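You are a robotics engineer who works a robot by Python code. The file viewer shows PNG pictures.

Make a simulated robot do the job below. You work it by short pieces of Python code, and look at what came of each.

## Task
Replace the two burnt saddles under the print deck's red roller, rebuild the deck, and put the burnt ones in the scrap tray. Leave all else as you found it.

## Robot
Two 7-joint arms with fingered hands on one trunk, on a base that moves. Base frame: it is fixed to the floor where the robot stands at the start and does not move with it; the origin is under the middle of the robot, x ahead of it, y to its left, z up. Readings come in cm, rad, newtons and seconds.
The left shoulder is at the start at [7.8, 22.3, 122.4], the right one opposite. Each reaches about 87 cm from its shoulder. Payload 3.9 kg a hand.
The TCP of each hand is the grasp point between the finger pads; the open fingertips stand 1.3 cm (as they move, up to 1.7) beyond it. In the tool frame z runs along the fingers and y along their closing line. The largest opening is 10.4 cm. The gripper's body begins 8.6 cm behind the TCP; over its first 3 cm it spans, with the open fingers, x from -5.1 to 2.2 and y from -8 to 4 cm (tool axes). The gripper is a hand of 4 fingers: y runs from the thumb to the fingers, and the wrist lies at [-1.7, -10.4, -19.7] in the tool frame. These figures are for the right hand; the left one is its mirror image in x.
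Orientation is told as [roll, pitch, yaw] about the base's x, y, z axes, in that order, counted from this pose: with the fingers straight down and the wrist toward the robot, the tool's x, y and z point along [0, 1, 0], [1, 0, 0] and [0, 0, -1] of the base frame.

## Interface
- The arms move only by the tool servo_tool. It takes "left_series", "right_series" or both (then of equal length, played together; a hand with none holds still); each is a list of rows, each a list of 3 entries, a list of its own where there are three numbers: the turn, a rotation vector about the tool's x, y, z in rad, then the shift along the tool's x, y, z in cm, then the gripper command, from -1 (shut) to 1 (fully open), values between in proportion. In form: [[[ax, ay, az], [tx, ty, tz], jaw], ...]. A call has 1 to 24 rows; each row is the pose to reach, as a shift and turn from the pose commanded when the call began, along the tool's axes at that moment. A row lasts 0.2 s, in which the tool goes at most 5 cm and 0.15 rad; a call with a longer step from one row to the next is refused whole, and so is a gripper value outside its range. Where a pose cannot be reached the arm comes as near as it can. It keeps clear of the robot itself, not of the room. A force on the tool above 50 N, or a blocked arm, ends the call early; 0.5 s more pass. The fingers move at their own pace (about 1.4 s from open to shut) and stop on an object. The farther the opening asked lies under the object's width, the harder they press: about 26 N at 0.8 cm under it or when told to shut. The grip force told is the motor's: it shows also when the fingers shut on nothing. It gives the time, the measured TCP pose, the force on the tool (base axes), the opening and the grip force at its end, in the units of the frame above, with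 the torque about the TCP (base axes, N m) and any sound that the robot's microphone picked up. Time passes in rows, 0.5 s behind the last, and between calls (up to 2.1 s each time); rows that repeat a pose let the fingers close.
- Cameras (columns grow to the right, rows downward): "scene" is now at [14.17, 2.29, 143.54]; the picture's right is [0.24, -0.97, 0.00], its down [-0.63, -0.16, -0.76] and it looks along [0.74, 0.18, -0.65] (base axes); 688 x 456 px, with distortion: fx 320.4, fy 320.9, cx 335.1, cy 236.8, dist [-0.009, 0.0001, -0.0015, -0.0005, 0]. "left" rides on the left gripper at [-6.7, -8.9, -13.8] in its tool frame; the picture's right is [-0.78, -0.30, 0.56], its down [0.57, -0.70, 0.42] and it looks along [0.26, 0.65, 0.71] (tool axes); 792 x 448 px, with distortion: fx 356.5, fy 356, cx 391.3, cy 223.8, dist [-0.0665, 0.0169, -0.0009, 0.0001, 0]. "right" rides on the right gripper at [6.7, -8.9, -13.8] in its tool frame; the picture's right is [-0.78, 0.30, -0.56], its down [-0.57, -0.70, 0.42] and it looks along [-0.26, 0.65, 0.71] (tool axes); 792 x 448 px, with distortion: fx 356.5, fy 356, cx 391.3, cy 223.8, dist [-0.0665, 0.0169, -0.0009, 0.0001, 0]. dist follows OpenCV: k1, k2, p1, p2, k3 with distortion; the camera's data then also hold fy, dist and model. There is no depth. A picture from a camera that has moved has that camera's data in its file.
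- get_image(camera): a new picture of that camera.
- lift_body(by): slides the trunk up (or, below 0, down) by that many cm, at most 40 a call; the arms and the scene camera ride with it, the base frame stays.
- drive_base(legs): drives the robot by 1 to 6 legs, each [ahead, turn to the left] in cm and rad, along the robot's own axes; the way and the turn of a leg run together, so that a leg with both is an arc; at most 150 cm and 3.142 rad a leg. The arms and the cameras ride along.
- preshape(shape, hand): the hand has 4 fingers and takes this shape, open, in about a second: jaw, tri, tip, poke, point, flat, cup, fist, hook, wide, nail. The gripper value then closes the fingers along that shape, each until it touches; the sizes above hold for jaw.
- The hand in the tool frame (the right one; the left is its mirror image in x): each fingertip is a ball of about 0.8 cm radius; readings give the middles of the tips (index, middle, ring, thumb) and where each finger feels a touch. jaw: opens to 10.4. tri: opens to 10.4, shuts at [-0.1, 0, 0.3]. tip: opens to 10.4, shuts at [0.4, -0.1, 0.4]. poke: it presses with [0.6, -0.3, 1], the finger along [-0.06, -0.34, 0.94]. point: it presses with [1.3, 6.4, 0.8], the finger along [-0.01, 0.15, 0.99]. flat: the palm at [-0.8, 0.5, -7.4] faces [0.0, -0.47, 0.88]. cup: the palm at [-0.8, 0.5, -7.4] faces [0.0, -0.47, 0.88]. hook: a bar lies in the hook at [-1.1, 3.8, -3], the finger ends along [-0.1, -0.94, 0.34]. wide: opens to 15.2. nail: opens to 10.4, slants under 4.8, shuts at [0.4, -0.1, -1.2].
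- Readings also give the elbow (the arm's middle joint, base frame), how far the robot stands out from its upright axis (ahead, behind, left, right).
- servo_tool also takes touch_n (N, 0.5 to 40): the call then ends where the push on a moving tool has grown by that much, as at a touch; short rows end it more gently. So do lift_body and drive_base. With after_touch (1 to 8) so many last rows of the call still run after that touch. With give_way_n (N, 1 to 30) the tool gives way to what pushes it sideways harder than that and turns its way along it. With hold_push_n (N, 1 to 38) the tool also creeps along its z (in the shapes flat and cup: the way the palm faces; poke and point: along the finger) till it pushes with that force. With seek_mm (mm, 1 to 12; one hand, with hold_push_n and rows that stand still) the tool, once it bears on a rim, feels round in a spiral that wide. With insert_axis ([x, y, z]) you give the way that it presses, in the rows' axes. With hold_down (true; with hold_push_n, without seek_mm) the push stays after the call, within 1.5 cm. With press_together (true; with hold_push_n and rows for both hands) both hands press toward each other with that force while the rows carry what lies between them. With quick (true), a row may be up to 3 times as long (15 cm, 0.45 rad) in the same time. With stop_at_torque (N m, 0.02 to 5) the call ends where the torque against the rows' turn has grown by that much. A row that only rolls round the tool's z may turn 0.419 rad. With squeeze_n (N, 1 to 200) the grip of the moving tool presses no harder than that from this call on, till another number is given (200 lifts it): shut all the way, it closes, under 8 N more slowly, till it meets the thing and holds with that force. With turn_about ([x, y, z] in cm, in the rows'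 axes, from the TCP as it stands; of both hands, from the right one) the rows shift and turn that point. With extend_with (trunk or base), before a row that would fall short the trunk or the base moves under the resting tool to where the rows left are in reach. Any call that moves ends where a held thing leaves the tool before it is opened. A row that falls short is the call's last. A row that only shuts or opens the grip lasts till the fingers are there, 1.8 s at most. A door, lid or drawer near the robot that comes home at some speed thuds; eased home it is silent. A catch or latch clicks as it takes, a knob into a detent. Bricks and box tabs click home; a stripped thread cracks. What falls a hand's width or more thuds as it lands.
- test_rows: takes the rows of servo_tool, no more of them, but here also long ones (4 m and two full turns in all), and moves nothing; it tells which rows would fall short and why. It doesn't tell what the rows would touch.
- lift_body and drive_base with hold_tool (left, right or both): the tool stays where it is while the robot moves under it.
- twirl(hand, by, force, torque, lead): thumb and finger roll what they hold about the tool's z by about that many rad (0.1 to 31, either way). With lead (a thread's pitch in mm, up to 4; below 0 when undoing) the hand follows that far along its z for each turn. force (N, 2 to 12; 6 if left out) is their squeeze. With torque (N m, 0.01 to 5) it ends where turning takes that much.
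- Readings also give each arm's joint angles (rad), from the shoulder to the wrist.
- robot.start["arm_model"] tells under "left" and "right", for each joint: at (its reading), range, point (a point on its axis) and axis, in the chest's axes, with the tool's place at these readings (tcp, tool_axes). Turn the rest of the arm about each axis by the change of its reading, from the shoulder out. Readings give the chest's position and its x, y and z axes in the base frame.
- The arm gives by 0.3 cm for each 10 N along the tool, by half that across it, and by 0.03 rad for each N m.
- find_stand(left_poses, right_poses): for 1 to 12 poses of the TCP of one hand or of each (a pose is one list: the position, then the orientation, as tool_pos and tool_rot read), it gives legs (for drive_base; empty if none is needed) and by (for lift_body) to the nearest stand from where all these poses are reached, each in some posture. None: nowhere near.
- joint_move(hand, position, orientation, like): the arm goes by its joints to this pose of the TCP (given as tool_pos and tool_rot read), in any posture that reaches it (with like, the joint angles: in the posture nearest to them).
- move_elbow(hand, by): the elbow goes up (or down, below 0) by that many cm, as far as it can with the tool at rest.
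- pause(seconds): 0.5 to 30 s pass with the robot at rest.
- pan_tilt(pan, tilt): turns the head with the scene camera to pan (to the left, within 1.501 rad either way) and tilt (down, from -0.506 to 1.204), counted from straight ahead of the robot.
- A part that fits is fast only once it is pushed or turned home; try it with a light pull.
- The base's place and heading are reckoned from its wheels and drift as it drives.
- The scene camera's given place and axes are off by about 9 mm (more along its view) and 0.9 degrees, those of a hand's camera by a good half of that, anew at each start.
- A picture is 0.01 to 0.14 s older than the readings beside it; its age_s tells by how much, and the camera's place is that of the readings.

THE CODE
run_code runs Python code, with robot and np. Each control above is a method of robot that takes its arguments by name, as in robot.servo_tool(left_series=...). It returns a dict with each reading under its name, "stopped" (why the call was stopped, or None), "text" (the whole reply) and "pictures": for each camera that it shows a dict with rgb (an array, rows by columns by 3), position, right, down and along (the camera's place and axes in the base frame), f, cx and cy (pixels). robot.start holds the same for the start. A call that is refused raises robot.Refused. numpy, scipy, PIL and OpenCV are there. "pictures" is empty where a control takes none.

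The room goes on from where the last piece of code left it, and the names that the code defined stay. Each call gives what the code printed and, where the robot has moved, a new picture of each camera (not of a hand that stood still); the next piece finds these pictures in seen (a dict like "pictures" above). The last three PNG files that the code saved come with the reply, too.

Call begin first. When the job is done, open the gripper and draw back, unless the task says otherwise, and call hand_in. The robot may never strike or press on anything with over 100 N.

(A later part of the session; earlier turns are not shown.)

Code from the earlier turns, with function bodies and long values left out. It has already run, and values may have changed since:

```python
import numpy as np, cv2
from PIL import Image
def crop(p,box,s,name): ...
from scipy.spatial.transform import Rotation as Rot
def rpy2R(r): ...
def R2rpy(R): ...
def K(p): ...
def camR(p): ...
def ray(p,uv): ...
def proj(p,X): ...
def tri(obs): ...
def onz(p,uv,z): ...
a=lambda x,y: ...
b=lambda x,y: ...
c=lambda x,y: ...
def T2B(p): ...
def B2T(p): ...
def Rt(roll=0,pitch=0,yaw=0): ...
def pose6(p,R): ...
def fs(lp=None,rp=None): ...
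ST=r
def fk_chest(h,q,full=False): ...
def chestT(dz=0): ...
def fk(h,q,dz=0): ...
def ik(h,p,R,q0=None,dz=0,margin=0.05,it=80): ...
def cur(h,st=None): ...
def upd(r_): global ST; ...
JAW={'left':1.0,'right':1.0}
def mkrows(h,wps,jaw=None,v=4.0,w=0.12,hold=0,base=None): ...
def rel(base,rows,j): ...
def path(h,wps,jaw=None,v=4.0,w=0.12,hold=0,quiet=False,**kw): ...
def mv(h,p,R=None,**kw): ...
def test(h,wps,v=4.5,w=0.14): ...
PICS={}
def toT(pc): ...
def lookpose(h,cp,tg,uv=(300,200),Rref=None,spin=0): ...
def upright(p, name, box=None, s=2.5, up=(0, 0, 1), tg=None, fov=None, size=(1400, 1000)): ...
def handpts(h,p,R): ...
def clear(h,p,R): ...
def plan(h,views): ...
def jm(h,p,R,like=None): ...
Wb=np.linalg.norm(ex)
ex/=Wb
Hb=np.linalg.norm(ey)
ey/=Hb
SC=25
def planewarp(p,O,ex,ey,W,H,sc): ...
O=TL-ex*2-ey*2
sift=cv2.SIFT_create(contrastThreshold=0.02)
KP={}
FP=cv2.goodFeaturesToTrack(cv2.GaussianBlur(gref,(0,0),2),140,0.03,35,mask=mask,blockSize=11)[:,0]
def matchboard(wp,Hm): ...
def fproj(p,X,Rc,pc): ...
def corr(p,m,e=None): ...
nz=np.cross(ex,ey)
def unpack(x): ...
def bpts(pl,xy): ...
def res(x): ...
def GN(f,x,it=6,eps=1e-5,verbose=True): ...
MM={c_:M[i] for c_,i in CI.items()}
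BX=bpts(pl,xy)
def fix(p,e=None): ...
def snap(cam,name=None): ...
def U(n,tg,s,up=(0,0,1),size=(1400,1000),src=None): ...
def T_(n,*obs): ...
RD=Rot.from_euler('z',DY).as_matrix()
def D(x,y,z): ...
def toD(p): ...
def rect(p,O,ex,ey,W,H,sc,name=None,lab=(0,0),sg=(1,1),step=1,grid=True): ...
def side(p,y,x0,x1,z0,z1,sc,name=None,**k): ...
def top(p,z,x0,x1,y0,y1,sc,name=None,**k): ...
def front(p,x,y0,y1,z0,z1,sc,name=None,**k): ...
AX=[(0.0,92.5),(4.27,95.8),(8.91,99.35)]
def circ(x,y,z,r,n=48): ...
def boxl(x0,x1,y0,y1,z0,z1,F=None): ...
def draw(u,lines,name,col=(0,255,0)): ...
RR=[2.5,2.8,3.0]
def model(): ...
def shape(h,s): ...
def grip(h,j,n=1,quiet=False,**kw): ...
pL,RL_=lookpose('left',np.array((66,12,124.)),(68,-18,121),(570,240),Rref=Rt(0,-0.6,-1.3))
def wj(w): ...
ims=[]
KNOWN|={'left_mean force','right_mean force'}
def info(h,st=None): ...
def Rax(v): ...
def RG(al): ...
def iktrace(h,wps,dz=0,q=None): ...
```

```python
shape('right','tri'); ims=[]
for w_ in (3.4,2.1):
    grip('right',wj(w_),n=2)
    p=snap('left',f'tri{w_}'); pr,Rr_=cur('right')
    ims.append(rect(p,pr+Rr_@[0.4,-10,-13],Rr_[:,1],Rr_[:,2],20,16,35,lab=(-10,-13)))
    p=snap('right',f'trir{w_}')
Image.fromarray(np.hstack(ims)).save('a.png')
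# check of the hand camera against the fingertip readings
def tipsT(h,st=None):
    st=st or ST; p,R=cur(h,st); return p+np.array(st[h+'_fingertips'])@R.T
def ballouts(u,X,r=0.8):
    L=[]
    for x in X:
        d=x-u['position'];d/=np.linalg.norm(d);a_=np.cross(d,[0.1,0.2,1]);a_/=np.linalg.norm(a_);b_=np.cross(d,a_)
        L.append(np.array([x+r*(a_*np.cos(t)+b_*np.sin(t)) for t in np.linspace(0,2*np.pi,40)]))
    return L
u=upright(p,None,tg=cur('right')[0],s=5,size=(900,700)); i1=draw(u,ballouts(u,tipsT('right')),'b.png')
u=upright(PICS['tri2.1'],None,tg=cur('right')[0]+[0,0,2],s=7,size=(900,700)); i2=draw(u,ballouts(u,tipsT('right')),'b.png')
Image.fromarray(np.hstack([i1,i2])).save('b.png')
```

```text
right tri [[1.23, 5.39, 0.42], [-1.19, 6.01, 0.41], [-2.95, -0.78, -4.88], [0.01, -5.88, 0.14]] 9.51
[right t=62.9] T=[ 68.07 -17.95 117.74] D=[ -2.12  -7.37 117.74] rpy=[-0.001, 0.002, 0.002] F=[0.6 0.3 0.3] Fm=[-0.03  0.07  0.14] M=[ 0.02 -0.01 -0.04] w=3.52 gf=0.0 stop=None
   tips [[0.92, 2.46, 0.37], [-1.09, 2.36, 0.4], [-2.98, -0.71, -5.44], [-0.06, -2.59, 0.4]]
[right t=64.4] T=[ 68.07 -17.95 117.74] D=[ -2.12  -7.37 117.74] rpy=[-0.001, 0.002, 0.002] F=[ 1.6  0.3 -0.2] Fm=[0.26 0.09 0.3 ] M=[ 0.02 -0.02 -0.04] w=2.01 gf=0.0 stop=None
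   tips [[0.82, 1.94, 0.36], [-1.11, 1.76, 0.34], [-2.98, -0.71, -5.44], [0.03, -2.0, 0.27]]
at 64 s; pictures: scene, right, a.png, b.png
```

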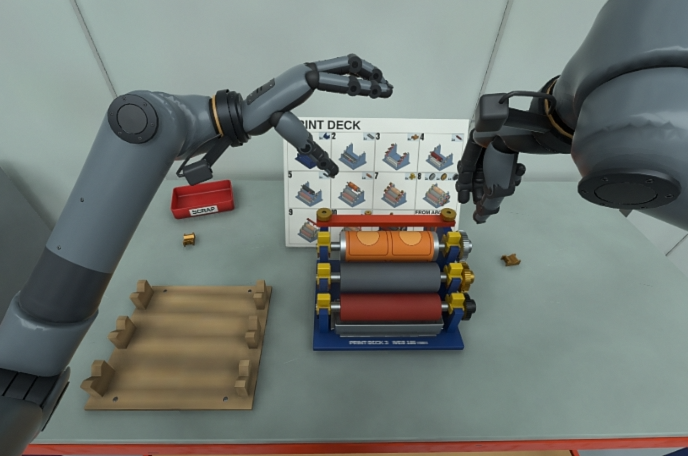

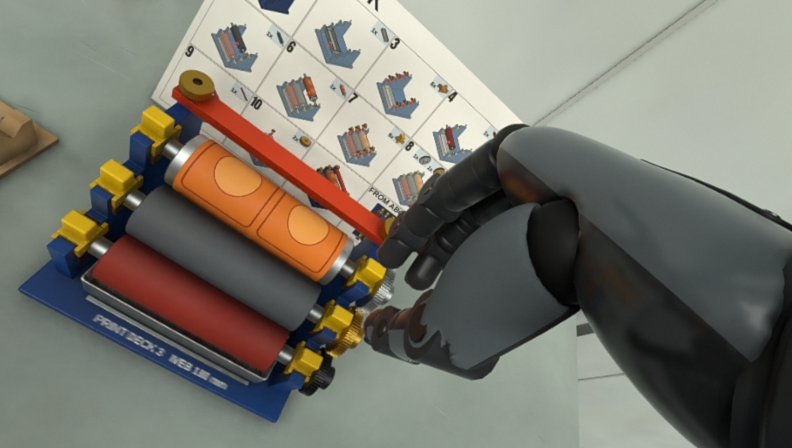

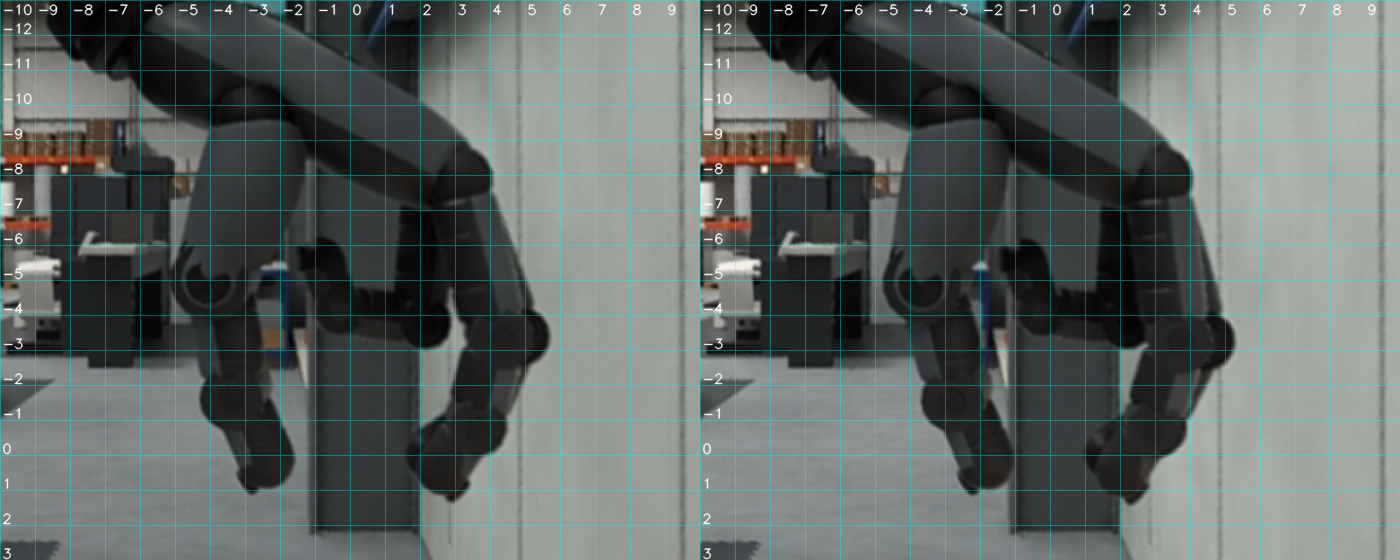

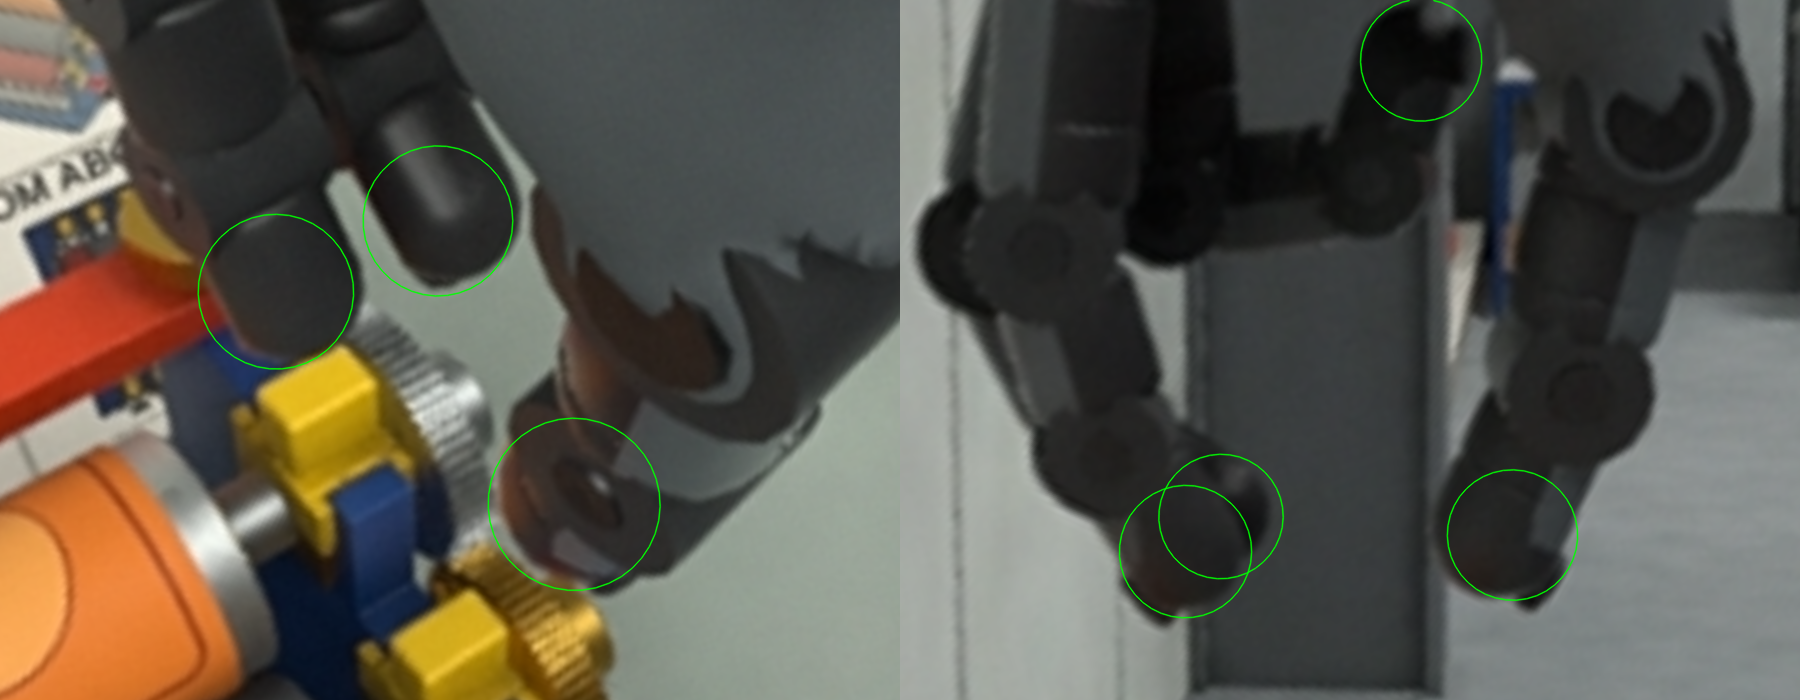

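```python
def nrows(h,d,rv=(0,0,0),step=0.1,wstep=0.02,jaw=None,hold=0,n=None):
    Ra=cur(h)[1]; d=RD@np.array(d,float); rv=RD@np.array(rv,float)
    n=n or max(1,int(np.ceil(max(np.linalg.norm(d)/step,np.linalg.norm(rv)/wstep)-1e-6)))
    j=JAW[h] if jaw is None else jaw; JAW[h]=j
    rows=[[(Ra.T@rv*i/n).tolist(),(Ra.T@d*i/n).tolist(),float(j)] for i in range(1,n+1)]
    return rows+[rows[-1]]*hold
def nudge(h,d,rv=(0,0,0),step=0.1,wstep=0.02,jaw=None,hold=0,quiet=False,**kw):
    n=max(1,int(np.ceil(max(np.linalg.norm(d)/step,np.linalg.norm(rv)/wstep)-1e-6)))
    nch=int(np.ceil(n/(24-hold)))
    for k in range(nch):
        r_=upd(robot.servo_tool(**{h+'_series':nrows(h,np.array(d,float)/nch,np.array(rv,float)/nch,step,wstep,jaw,hold if k==nch-1 else 0)},**kw))
        if r_['stopped']: break
    if not quiet: info(h)
    return r_
def wait(s=1.0,h=None):
    upd(robot.pause(seconds=s))
    for hh in ([h] if h else []): info(hh)
pL,RL_=lookpose('left',D(-12,-8,124),D(6,-16,97),(560,250),Rref=Rt(0,0,-0.3))
print(pL,R2rpy(RL_),clear('left',pL,RL_))
grip('right',wj(3.6),quiet=True)
mv('right',(68,-38,112),Rt(0.8)); print(B2T(ST['right_elbow']))
mv('right',D(8.91,-20,99.35),RG(1.2)); print(B2T(ST['right_elbow']),ST['right_joint angles'])
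test('left',[(pL,RL_)])
```

```text
[ 70.97 -15.95 112.28] [-0.02 -0.2  -0.29] 5.9
[right t=67.2] T=[ 68.1  -37.93 112.16] D=[ -2.26 -27.35 112.16] rpy=[0.8, -0.005, 0.0] F=[-0.5  0.6  0.3] M=[-0.01  0.04  0.03] w=3.32 gf=0.1 stop=None
[ 28.77 -45.85 104.86]
[right t=70.1] T=[ 79.07 -30.42  99.45] D=[  8.77 -19.93  99.45] rpy=[1.576, 1.207, 0.017] F=[ 0.6 -0.3 -0.6] M=[-0.05 -0.02  0.01] w=3.32 gf=0.1 stop=None
[ 39.54 -43.69 104.85] [0.3, 0.85, 0.077, 1.508, 1.768, -1.553, 1.506]
every row is in reach
left fingertips at the last pose, as now bent (base frame): [[78.3, 2.9, 113.1], [78.5, 5.2, 113.0], [78.5, 7.6, 113.3], [66.7, 4.3, 110.9]]
at 70 s; pictures: scene, right
```

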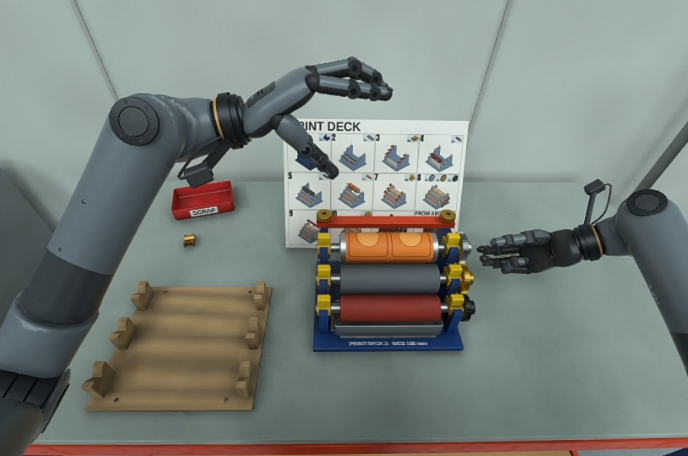

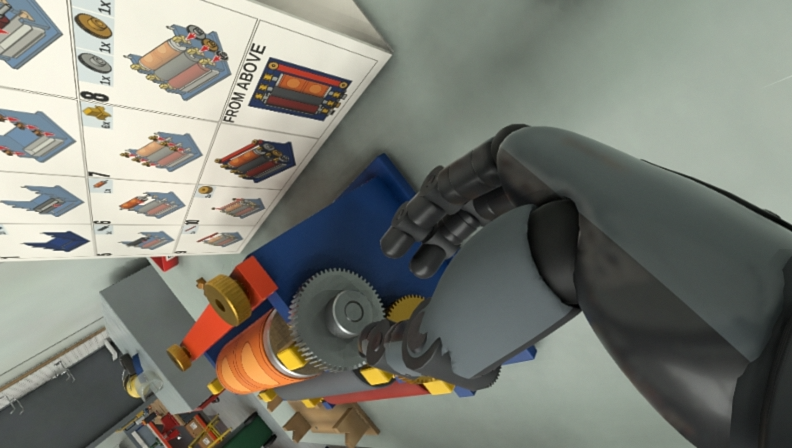

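```python
MS={'left':[],'right':[]}
BXw=np.c_[(BX-O)@ex,(BX-O)@ey]
def loc(p,verbose=True):
    wp=planewarp(p,O,ex,ey,Wb+4,Hb+4,SC)
    # where the board points should appear in this warp
    o=p['position']; d=BX-o; Xi=o+d*(((O-o)@nz)/(d@nz))[:,None]; pred=np.c_[(Xi-O)@ex,(Xi-O)@ey]*SC
    Hm,_=cv2.findHomography(FP.astype('f4'),pred.astype('f4'))
    k1,d1=sift.detectAndCompute(cv2.cvtColor(wp[0],cv2.COLOR_RGB2GRAY),None); k0,d0=KP['l9']
    if d1 is not None and len(k1)>10:
        ms=cv2.BFMatcher().knnMatch(d0,d1,k=2)
        g=[m for m,m2 in ms if m.distance<0.8*m2.distance and np.linalg.norm(np.subtract(k0[m.queryIdx].pt,k1[m.trainIdx].pt))<80]
        if len(g)>=15:
            H2,inl=cv2.findHomography(np.float32([k0[m.queryIdx].pt for m in g]),np.float32([k1[m.trainIdx].pt for m in g]),cv2.RANSAC,2.5)
            if H2 is not None and inl.sum()>=15: Hm=H2
    ob=matchboard(wp,Hm)
    if len(ob)<8:
        if verbose: print('  loc: board not seen')
        return p
    for it in range(2):
        def f(e):
            Rc,pc=corr(p,np.zeros(6),e)
            return np.r_[((fproj(p,BX[ob[:,0].astype(int)],Rc,pc)-ob[:,1:])/0.2).ravel(),e/np.array([.002]*3+[.1]*3)]
        e,_=GN(f,np.zeros(6),5,verbose=False); r_=np.linalg.norm(f(e)[:-6].reshape(-1,2),axis=1)*0.2
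        ob=ob[r_<max(0.4,2.5*np.median(r_))]
    Rc,pc=corr(p,np.zeros(6),e); d=dict(p); d.update(position=pc,right=Rc[0],down=Rc[1],along=Rc[2],loc=True)
    if verbose: print(f'  loc {p["cam"]}: n={len(ob)} rms={np.sqrt(np.mean(r_**2)):.2f} shift={e[3:]} rot={np.round(e[:3],4).tolist()}')
    return d
def snap(cam,name=None,L=True,verbose=False):
    r_=robot.get_image(camera=cam); d=toT(r_['pictures'][cam]); d['cam']=cam; d=fix(d); d['st']=ST
    if L: d=loc(d,verbose)
    if cam!='scene':
        p,R=cur(cam); key=tuple(ST[cam+'_tool_pos'])
        if key not in [m[0] for m in MS[cam]]: MS[cam].append((key,R.T@(d['position']-p),camR(d)@R))
    if name: PICS[name]=d
    return d
for n,p in PICS.items():
    if 'st' in p and p['cam']!='scene':
        cam=p['cam']; pp,R=cur(cam,p['st']); key=tuple(p['st'][cam+'_tool_pos'])
        if key not in [m[0] for m in MS[cam]]: MS[cam].append((key,R.T@(p['position']-pp),camR(p)@R))
def mount(h):
    # nominal mount with the calibration, blended with what the readings showed
    Mn=np.array([[-0.7753,0.2962,-0.5578],[-0.5732,-0.701,0.4243],[-0.2654,0.6486,0.7133]]); pn=np.array([6.7,-8.85,-13.8])
    if h=='left': Mn=np.array([[-0.7763,-0.2951,0.557],[0.571,-0.7034,0.4233],[0.2669,0.6467,0.7146]]); pn=pn*[-1,1,1]
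    U_,_,V=np.linalg.svd(Mn); Mn=U_@V; m=MM[h]
    p0=pn+Mn.T@m[3:]; M0=Rax(m[:3])@Mn
    ps=[p0]*3+[x[1] for x in MS[h]]; Ms=[M0]+[x[2] for x in MS[h]]
    U_,_,V=np.linalg.svd(np.mean(Ms,0)); return np.mean(ps,0),U_@V
def toolfrom(pic):
    pm,Mm=mount(pic['cam']); R=camR(pic).T@Mm; return pic['position']-R@pm,R
mv('left',pL,RL_)
pr=snap('right','g3a',verbose=True); pl_=snap('left',verbose=True)
print(mount('right')[0],[m[1] for m in MS['right']])
p,R=toolfrom(pr); print('tool by camera',toD(p),R2rpy(R).round(3),'reading',toD(cur('right')[0]))
def gearl(i,y=0): 
    x,z=AX[i]; return [circ(x,-14.4+y,z,RR[i]+.12),circ(x,-15.7+y,z,1.2),circ(x,-14.4+y,z,1.2),circ(x,-15.7+y,z,.6)]
u=upright(pr,None,tg=D(8,-16,99),s=4.5,size=(800,800)); i1=draw(u,gearl(2)+ballouts(u,tipsT('right')),'a.png')
u=upright(pl_,None,tg=D(8,-16,99),s=7,size=(800,800)); i2=draw(u,gearl(2)+ballouts(u,tipsT('right')),'a.png')
Image.fromarray(np.hstack([i1,i2])).save('a.png')
```

```text
[left t=73.0] T=[ 70.81 -16.01 112.22] D=[  0.64  -5.46 112.22] rpy=[-0.021, -0.205, -0.296] F=[0.9 0.9 0.9] M=[-0.02 -0.06 -0.02] w=10.38 gf=0.0 stop=None
  loc right: n=92 rms=0.12 shift=[ 0.02 -0.19 -0.25] rot=[-0.0004, -0.0011, 0.0]
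  loc left: n=33 rms=0.10 shift=[-0.03 -0.09  0.  ] rot=[0.0017, 0.0004, 0.0016]
[  6.57  -9.07 -13.41] [array([  6.52,  -9.04, -13.45]), array([  6.68,  -8.93, -13.57])]
tool by camera [  8.84 -20.02  99.33] [1.57 1.2  0.01] reading [  8.7  -19.88  99.41]
at 73 s; pictures: scene, left, a.png
```

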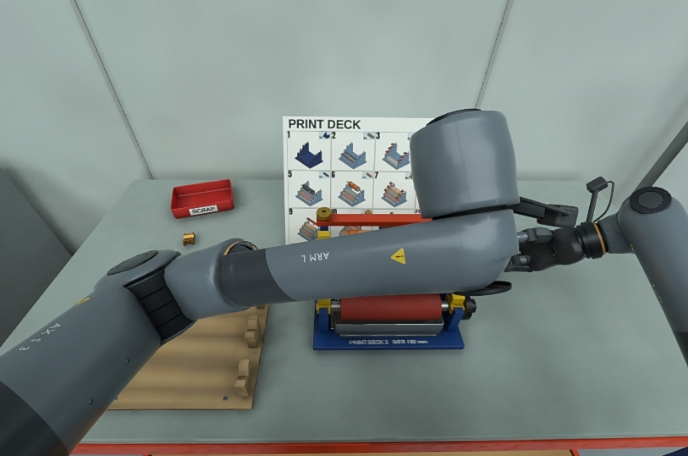

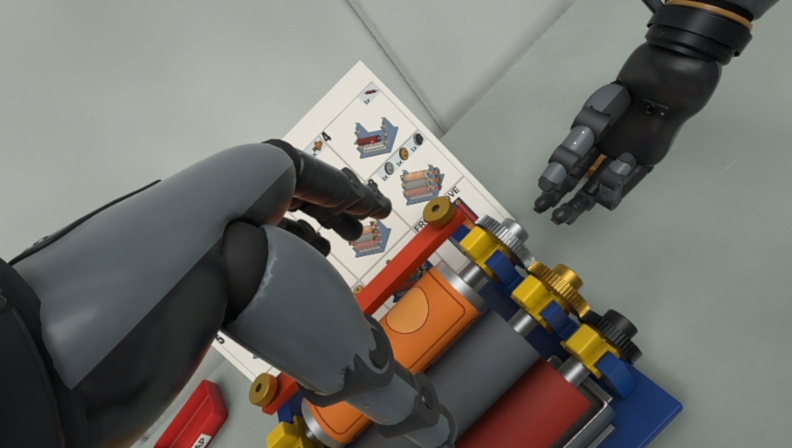

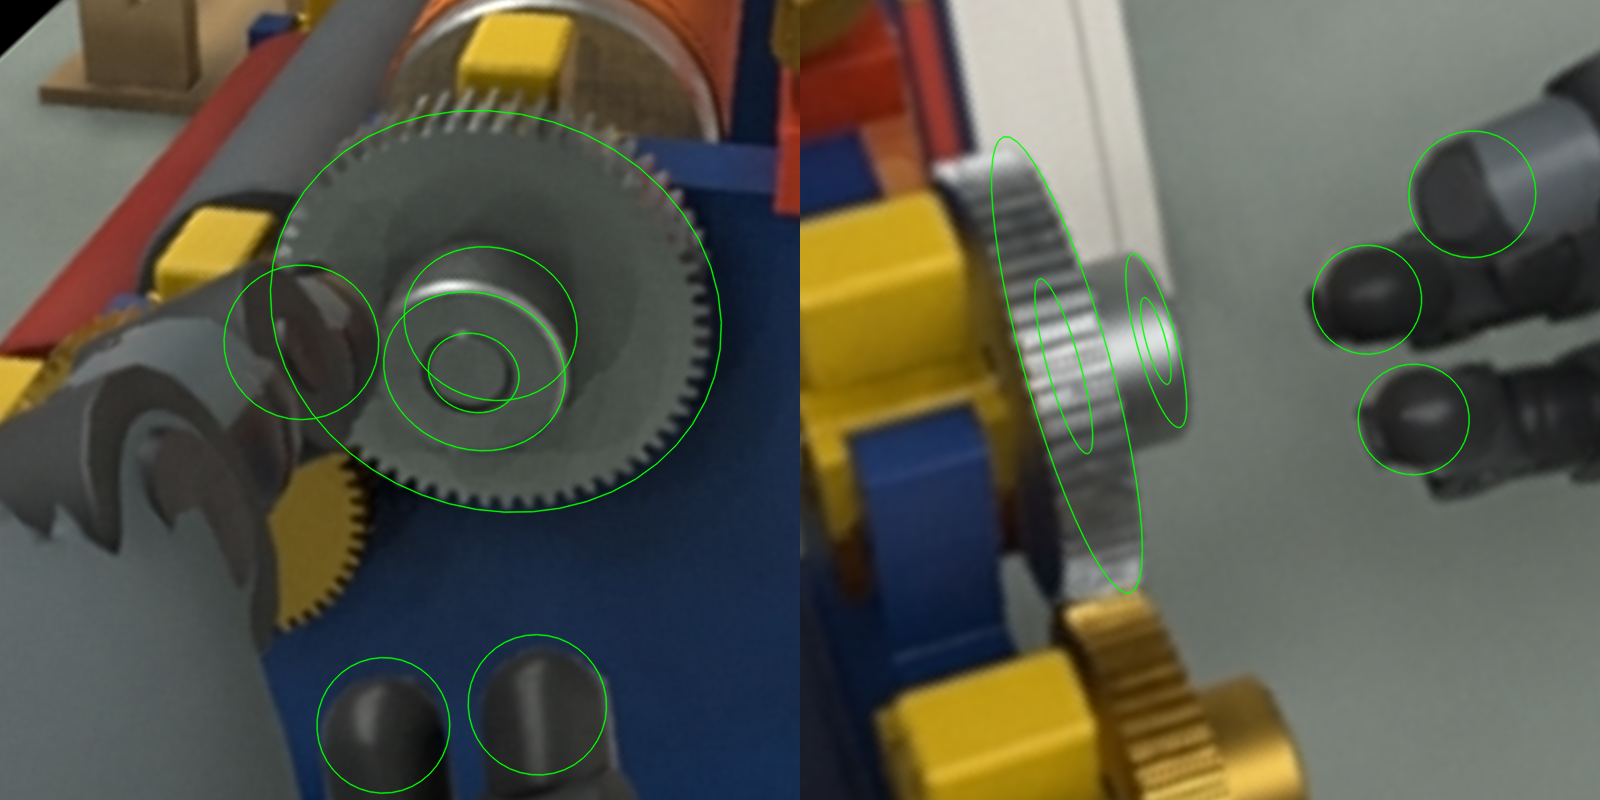

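```python
nudge('right',(0.07,3.6,0.02),step=0.8,touch_n=6)
nudge('right',(0,1.0,0),step=0.08,touch_n=2.5)
wait(0.6,'right')
pr=snap('right',verbose=True); pl_=snap('left',verbose=True)
p,R=toolfrom(pr); print('tool by camera',toD(p),R2rpy(R).round(3),'reading',toD(cur('right')[0]),ST['right_fingertips'])
def two(tg,lines=(),s=(5,7),pics=None,name='a.png',size=(800,800),up=(0,0,1)):
    ims=[]
    for p,s_ in zip(pics or (pr,pl_),s):
        u=upright(p,None,tg=tg,s=s_,size=size,up=up); ims.append(draw(u,lines(u) if callable(lines) else lines,name))
    Image.fromarray(np.hstack(ims)).save(name)
two(D(8.9,-15,99),gearl(2))
```

```text
[right t=74.8] T=[ 79.29 -26.94  99.35] D=[  9.02 -16.46  99.35] rpy=[1.571, 1.204, 0.011] F=[-0.   0.3  0.7] M=[ 0.    0.01 -0.02] w=3.32 gf=0.1 stop=None
   >> right_touch: [-, -, -, [0.37, -3.11, 1.28]] | stopped in row 12 (right hand): the force on the tool changed by as much as was asked; the commanded pose now lies on the row's line, as far along as the tool got
[right t=77.8] T=[ 79.14 -26.22  99.16] D=[  8.87 -15.74  99.16] rpy=[1.578, 1.205, 0.015] F=[-0.3 -1.8  0.1] M=[ 0.02 -0.02  0.  ] w=3.52 gf=0.1 stop=stopped in row 12 (right hand): the force on the tool changed by as much as was asked; the commanded pose now lies on the row's line, as far along as the tool got
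   >> right_touch: [-, -, -, [0.37, -3.05, 1.19]]
[right t=78.3] T=[ 79.13 -26.21  99.14] D=[  8.87 -15.72  99.14] rpy=[1.578, 1.205, 0.015] F=[-0.1 -1.7 -1.1] Fm=[-0.2  -1.98 -0.3 ] M=[ 0.04  0.03 -0.01] w=3.58 gf=0.0 stop=None
  loc right: n=80 rms=0.11 shift=[ 0.02 -0.2  -0.15] rot=[0.0008, 0.0012, -0.001]
  loc left: n=33 rms=0.10 shift=[0.02 0.11 0.01] rot=[0.0, 0.0012, 0.0011]
tool by camera [  8.97 -15.7   99.17] [1.58 1.2  0.02] reading [  8.87 -15.72  99.14] [[0.8, 2.58, 0.38], [-1.16, 2.57, 0.39], [-2.98, -0.71, -5.44], [0.03, -2.73, 0.3]]
at 78 s; pictures: scene, right, a.png
```

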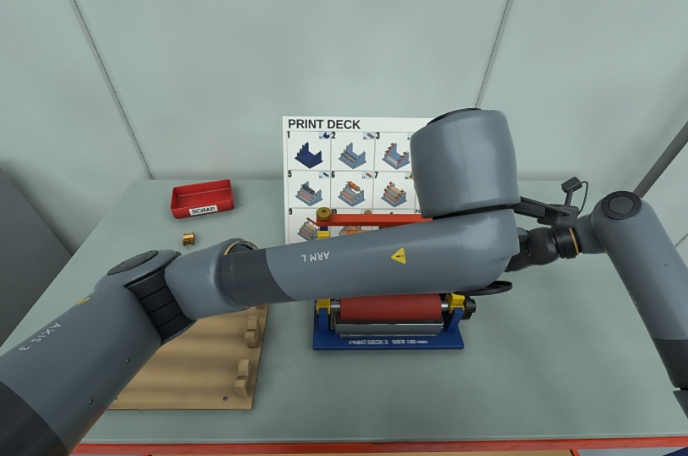

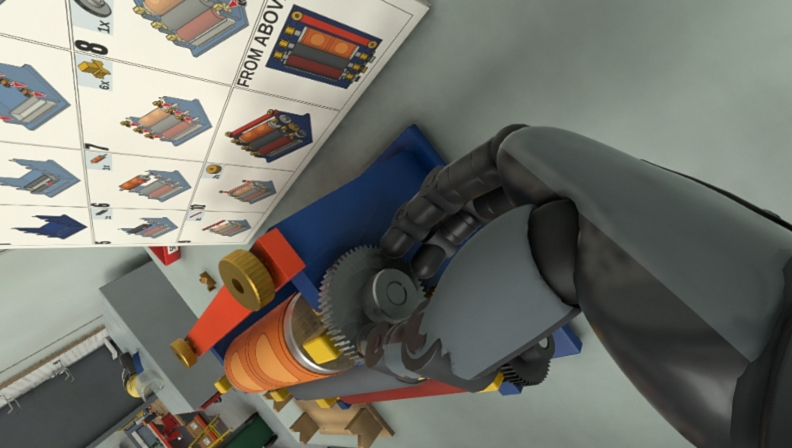

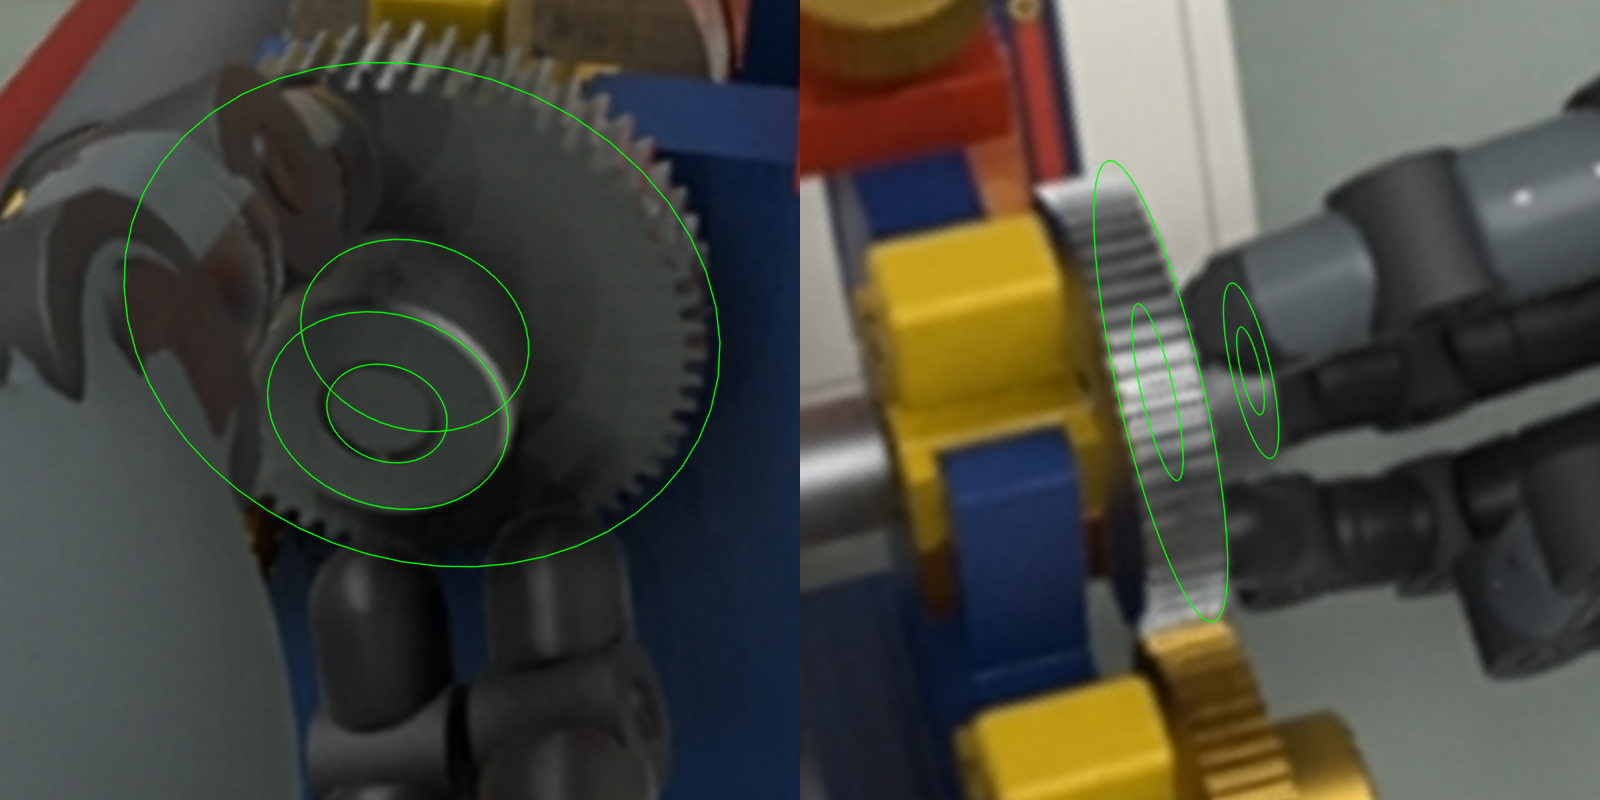

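```python
def where(h,n=None):
    pic=snap(h,n); p,R=toolfrom(pic); print(f'   cam{"*" if pic.get("loc") else ""} D={toD(p)} rpy={R2rpy(R).round(3).tolist()}'); return pic
nudge('right',(0,-0.08,0.05),hold=2); pr=where('right')
grip('right',-1,n=2,squeeze_n=16)
wait(0.8,'right'); pr=where('right')
for k in range(2):
    nudge('right',(0,-0.25,0),step=0.06,hold=3,touch_n=10)
pr=where('right'); pl_=snap('left'); print(ST['right_fingertips'])
two(D(8.9,-15,99),gearl(2,-0.5))
```

```text
[right t=79.0] T=[ 79.3  -26.13  99.25] D=[  9.03 -15.65  99.25] rpy=[1.573, 1.205, 0.013] F=[ 0.5 -0.3 -0.6] Fm=[-0.33 -0.54 -0.62] M=[-0.02 -0.   -0.02] w=3.59 gf=0.1 stop=None
   cam* D=[  9.01 -15.69  99.27] rpy=[1.574, 1.205, 0.013]
   >> right_touch: [-, [-0.89, 0.99, 0.35], -, [0.01, -1.49, 0.38]]
[right t=80.3] T=[ 79.25 -26.17  99.3 ] D=[  8.99 -15.69  99.3 ] rpy=[1.573, 1.205, 0.013] F=[-1.5  0.   2.3] Fm=[ 0.17 -0.35  0.21] M=[ 0.04 -0.01  0.04] w=2.34 gf=7.3 stop=None
   tips [[0.88, 2.29, 0.37], [-1.07, 1.51, 0.34], [-2.98, -0.71, -5.44], [0.01, -2.08, 0.31]]
   >> right_touch: [[0.48, 1.29, 0.3], [-0.72, 0.98, 0.42], -, [-0.04, -1.28, 0.32]]
[right t=81.1] T=[ 79.14 -26.29  99.53] D=[  8.87 -15.81  99.53] rpy=[1.575, 1.203, 0.015] F=[-1.  -1.1  3. ] Fm=[-1.8  -0.06  2.94] M=[ 0.05 -0.01 -0.02] w=2.14 gf=16.3 stop=None
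   cam* D=[  8.9  -15.7   99.44] rpy=[1.575, 1.202, 0.014]
   >> right_touch: [[0.46, 1.34, 0.31], [-0.8, 1.06, 0.43], -, [0.11, -1.15, 0.17]]
[right t=82.8] T=[ 79.12 -26.33  99.56] D=[  8.86 -15.85  99.56] rpy=[1.573, 1.203, 0.015] F=[-1.7  2.   2.8] Fm=[-2.35  2.16  2.7 ] M=[-0.02  0.01  0.04] w=2.06 gf=15.7 stop=None
   >> right_touch: [[0.5, 1.32, 0.33], [-0.84, 1.12, 0.4], -, [0.1, -1.16, 0.24]]
[right t=84.6] T=[ 79.11 -26.31  99.55] D=[  8.85 -15.82  99.55] rpy=[1.576, 1.204, 0.016] F=[-1.8  5.6  1.6] Fm=[-1.89  5.24  1.77] M=[-0.04 -0.04 -0.02] w=2.0 gf=15.7 stop=None
   cam* D=[  8.88 -15.82  99.49] rpy=[1.576, 1.204, 0.016]
[[0.8, 1.82, 0.26], [-1.07, 1.51, 0.34], [-3.01, -0.54, -6.37], [-0.04, -1.81, 0.11]]
at 85 s; pictures: scene, right, a.png
```

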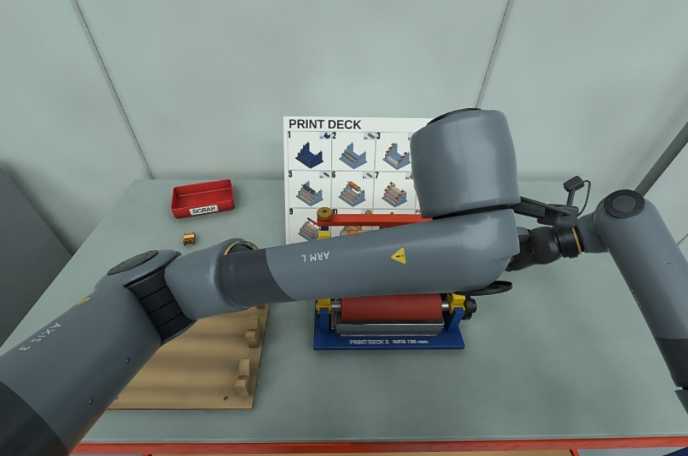

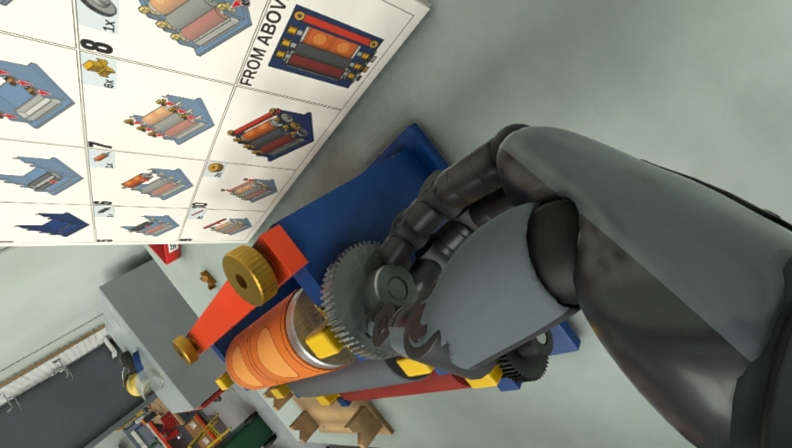

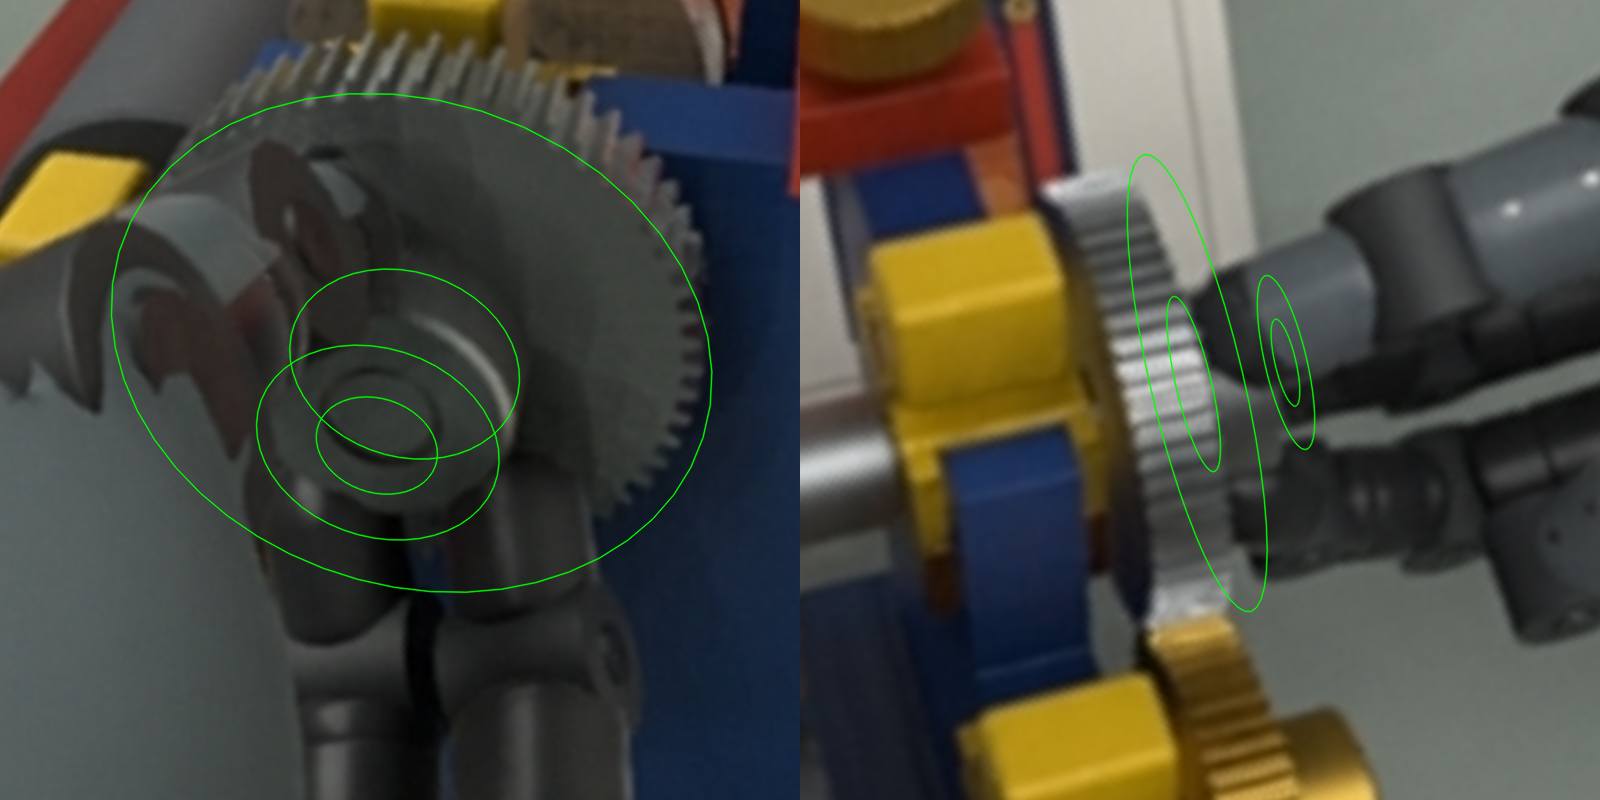

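```python
nudge('right',(-0.15,0,0.15),hold=4)
for k in range(3):
    nudge('right',(0,-0.25,0),step=0.06,hold=3,touch_n=10); print(ST['right_fingertips'])
pr=where('right'); pl_=snap('left')
two(D(8.9,-15,99),gearl(2,0)+boxl(8.31,9.51,-11,-13,100.75,102.55))
```

```text
>> right_touch: [[0.48, 1.42, 0.26], [-0.8, 1.21, 0.39], -, [0.06, -1.09, 0.31]]
[right t=86.1] T=[ 79.04 -26.42  99.52] D=[  8.77 -15.94  99.52] rpy=[1.575, 1.205, 0.014] F=[ 1.8  5.3 -0.6] Fm=[ 1.06  5.64 -0.12] M=[-0.03  0.01 -0.02] w=2.0 gf=16.1 stop=None
   >> right_touch: [[0.51, 1.46, 0.31], [-0.81, 1.07, 0.38], -, [0.11, -1.15, 0.26]] | heard: pop, pop
[right t=88.2] T=[ 79.12 -27.07  99.59] D=[  8.85 -16.59  99.59] rpy=[1.574, 1.204, 0.011] F=[ 1.1 -1.6  0.1] Fm=[ 0.73 -0.21 -0.13] M=[-0.04  0.02 -0.01] w=2.06 gf=15.5 stop=None
[[0.82, 1.8, 0.26], [-1.07, 1.51, 0.34], [-3.01, -0.54, -6.37], [0.01, -1.76, 0.16]]
   >> right_touch: [[0.53, 1.27, 0.28], [-0.8, 1.16, 0.39], -, [0.01, -1.14, 0.22]]
[right t=90.0] T=[ 78.95 -27.28  99.55] D=[  8.67 -16.79  99.55] rpy=[1.574, 1.204, 0.012] F=[ 1.   1.9 -0.5] Fm=[-0.23  1.23  0.07] M=[0.   0.01 0.03] w=2.05 gf=15.9 stop=None
[[0.82, 1.8, 0.26], [-1.07, 1.51, 0.34], [-3.01, -0.54, -6.37], [-0.12, -1.73, 0.18]]
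   >> right_touch: [[0.53, 1.24, 0.26], [-0.77, 1.12, 0.35], -, [0.14, -1.07, 0.25]]
[right t=91.8] T=[ 78.97 -27.53  99.48] D=[  8.69 -17.04  99.48] rpy=[1.574, 1.204, 0.012] F=[-0.4  0.7 -0.4] Fm=[-0.43  0.88  0.65] M=[-0.03  0.02  0.  ] w=2.06 gf=15.9 stop=None
[[0.82, 1.8, 0.26], [-1.07, 1.51, 0.34], [-3.01, -0.54, -6.37], [0.0, -1.66, 0.36]]
   cam* D=[  8.81 -16.97  99.44] rpy=[1.573, 1.204, 0.012]
at 92 s; pictures: scene, right, a.png
```

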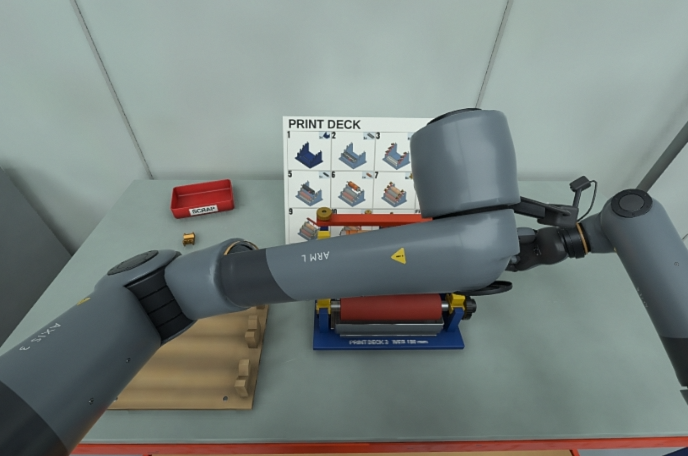

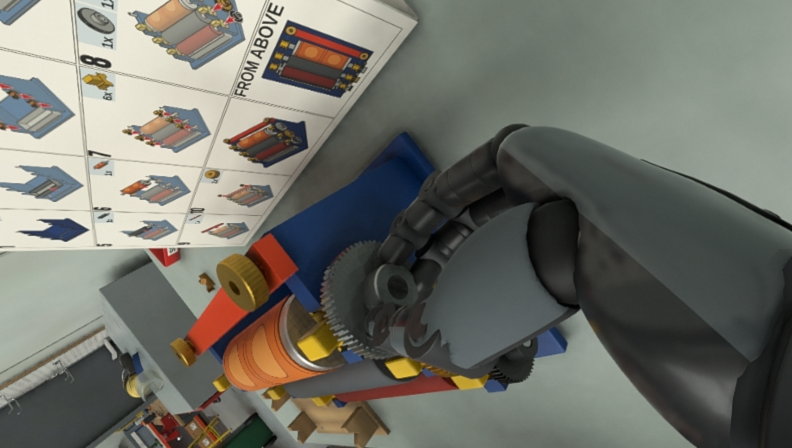

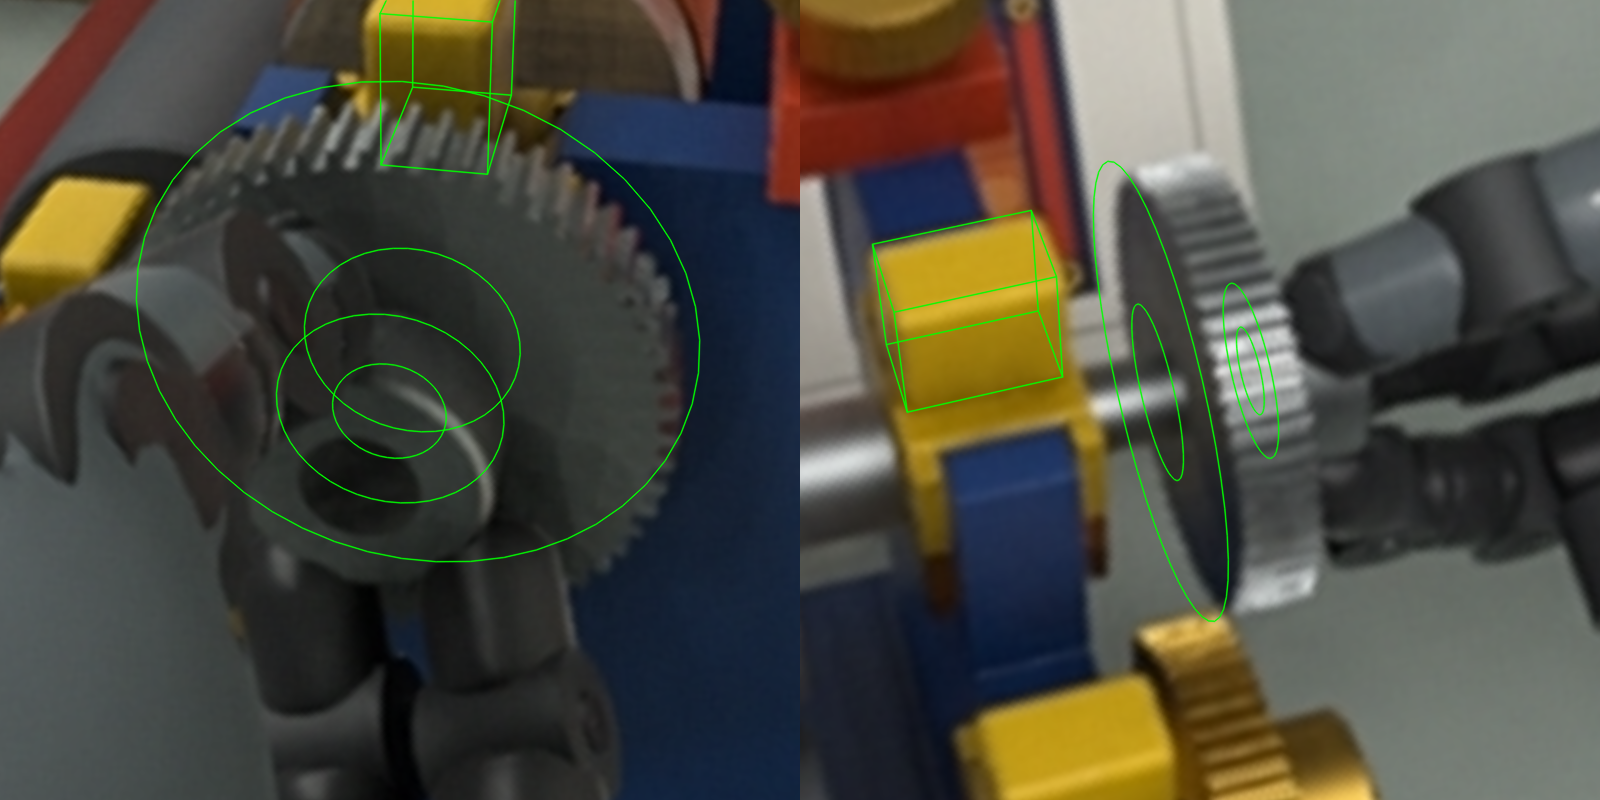

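```python
nudge('right',(0,-0.8,0),step=0.1,hold=3,touch_n=6); pr=where('right','g3_on')
nudge('right',(0,-2.2,0),step=0.15,hold=4,touch_n=6); pr=where('right','g3_off'); pl_=snap('left','g3_offL'); print(ST['right_fingertips'])
p,R=toolfrom(pr)
two(D(8.9,-17,99),gearl(2,toD(p)[1]+15.72)+[circ(8.91,-15.7,99.35,.6)],s=(4.5,6))
```

```text
>> right_touch: [[0.57, 1.41, 0.3], [-0.77, 1.09, 0.23], -, [0.07, -1.11, 0.3]]
[right t=94.2] T=[ 79.04 -28.3   99.52] D=[  8.75 -17.82  99.52] rpy=[1.575, 1.204, 0.012] F=[0.4 0.9 1. ] Fm=[0.1  0.95 0.2 ] M=[-0.   -0.01  0.02] w=2.06 gf=15.9 stop=None
   cam* D=[  8.78 -17.76  99.45] rpy=[1.574, 1.204, 0.012]
   >> right_touch: [[0.62, 1.41, 0.26], [-0.82, 1.08, 0.39], -, [-0.05, -1.08, 0.18]]
[right t=98.2] T=[ 79.08 -30.48  99.41] D=[  8.78 -20.    99.41] rpy=[1.571, 1.207, 0.006] F=[-0.3 -0.2 -2.8] Fm=[-0.1  -0.15 -2.43] M=[-0.01 -0.01 -0.02] w=2.06 gf=15.7 stop=None
   cam* D=[  8.81 -19.96  99.38] rpy=[1.571, 1.205, 0.009]
[[0.82, 1.89, 0.25], [-1.07, 1.51, 0.34], [-3.01, -0.54, -6.37], [-0.04, -1.73, 0.22]]
at 98 s; pictures: scene, right, a.png
```

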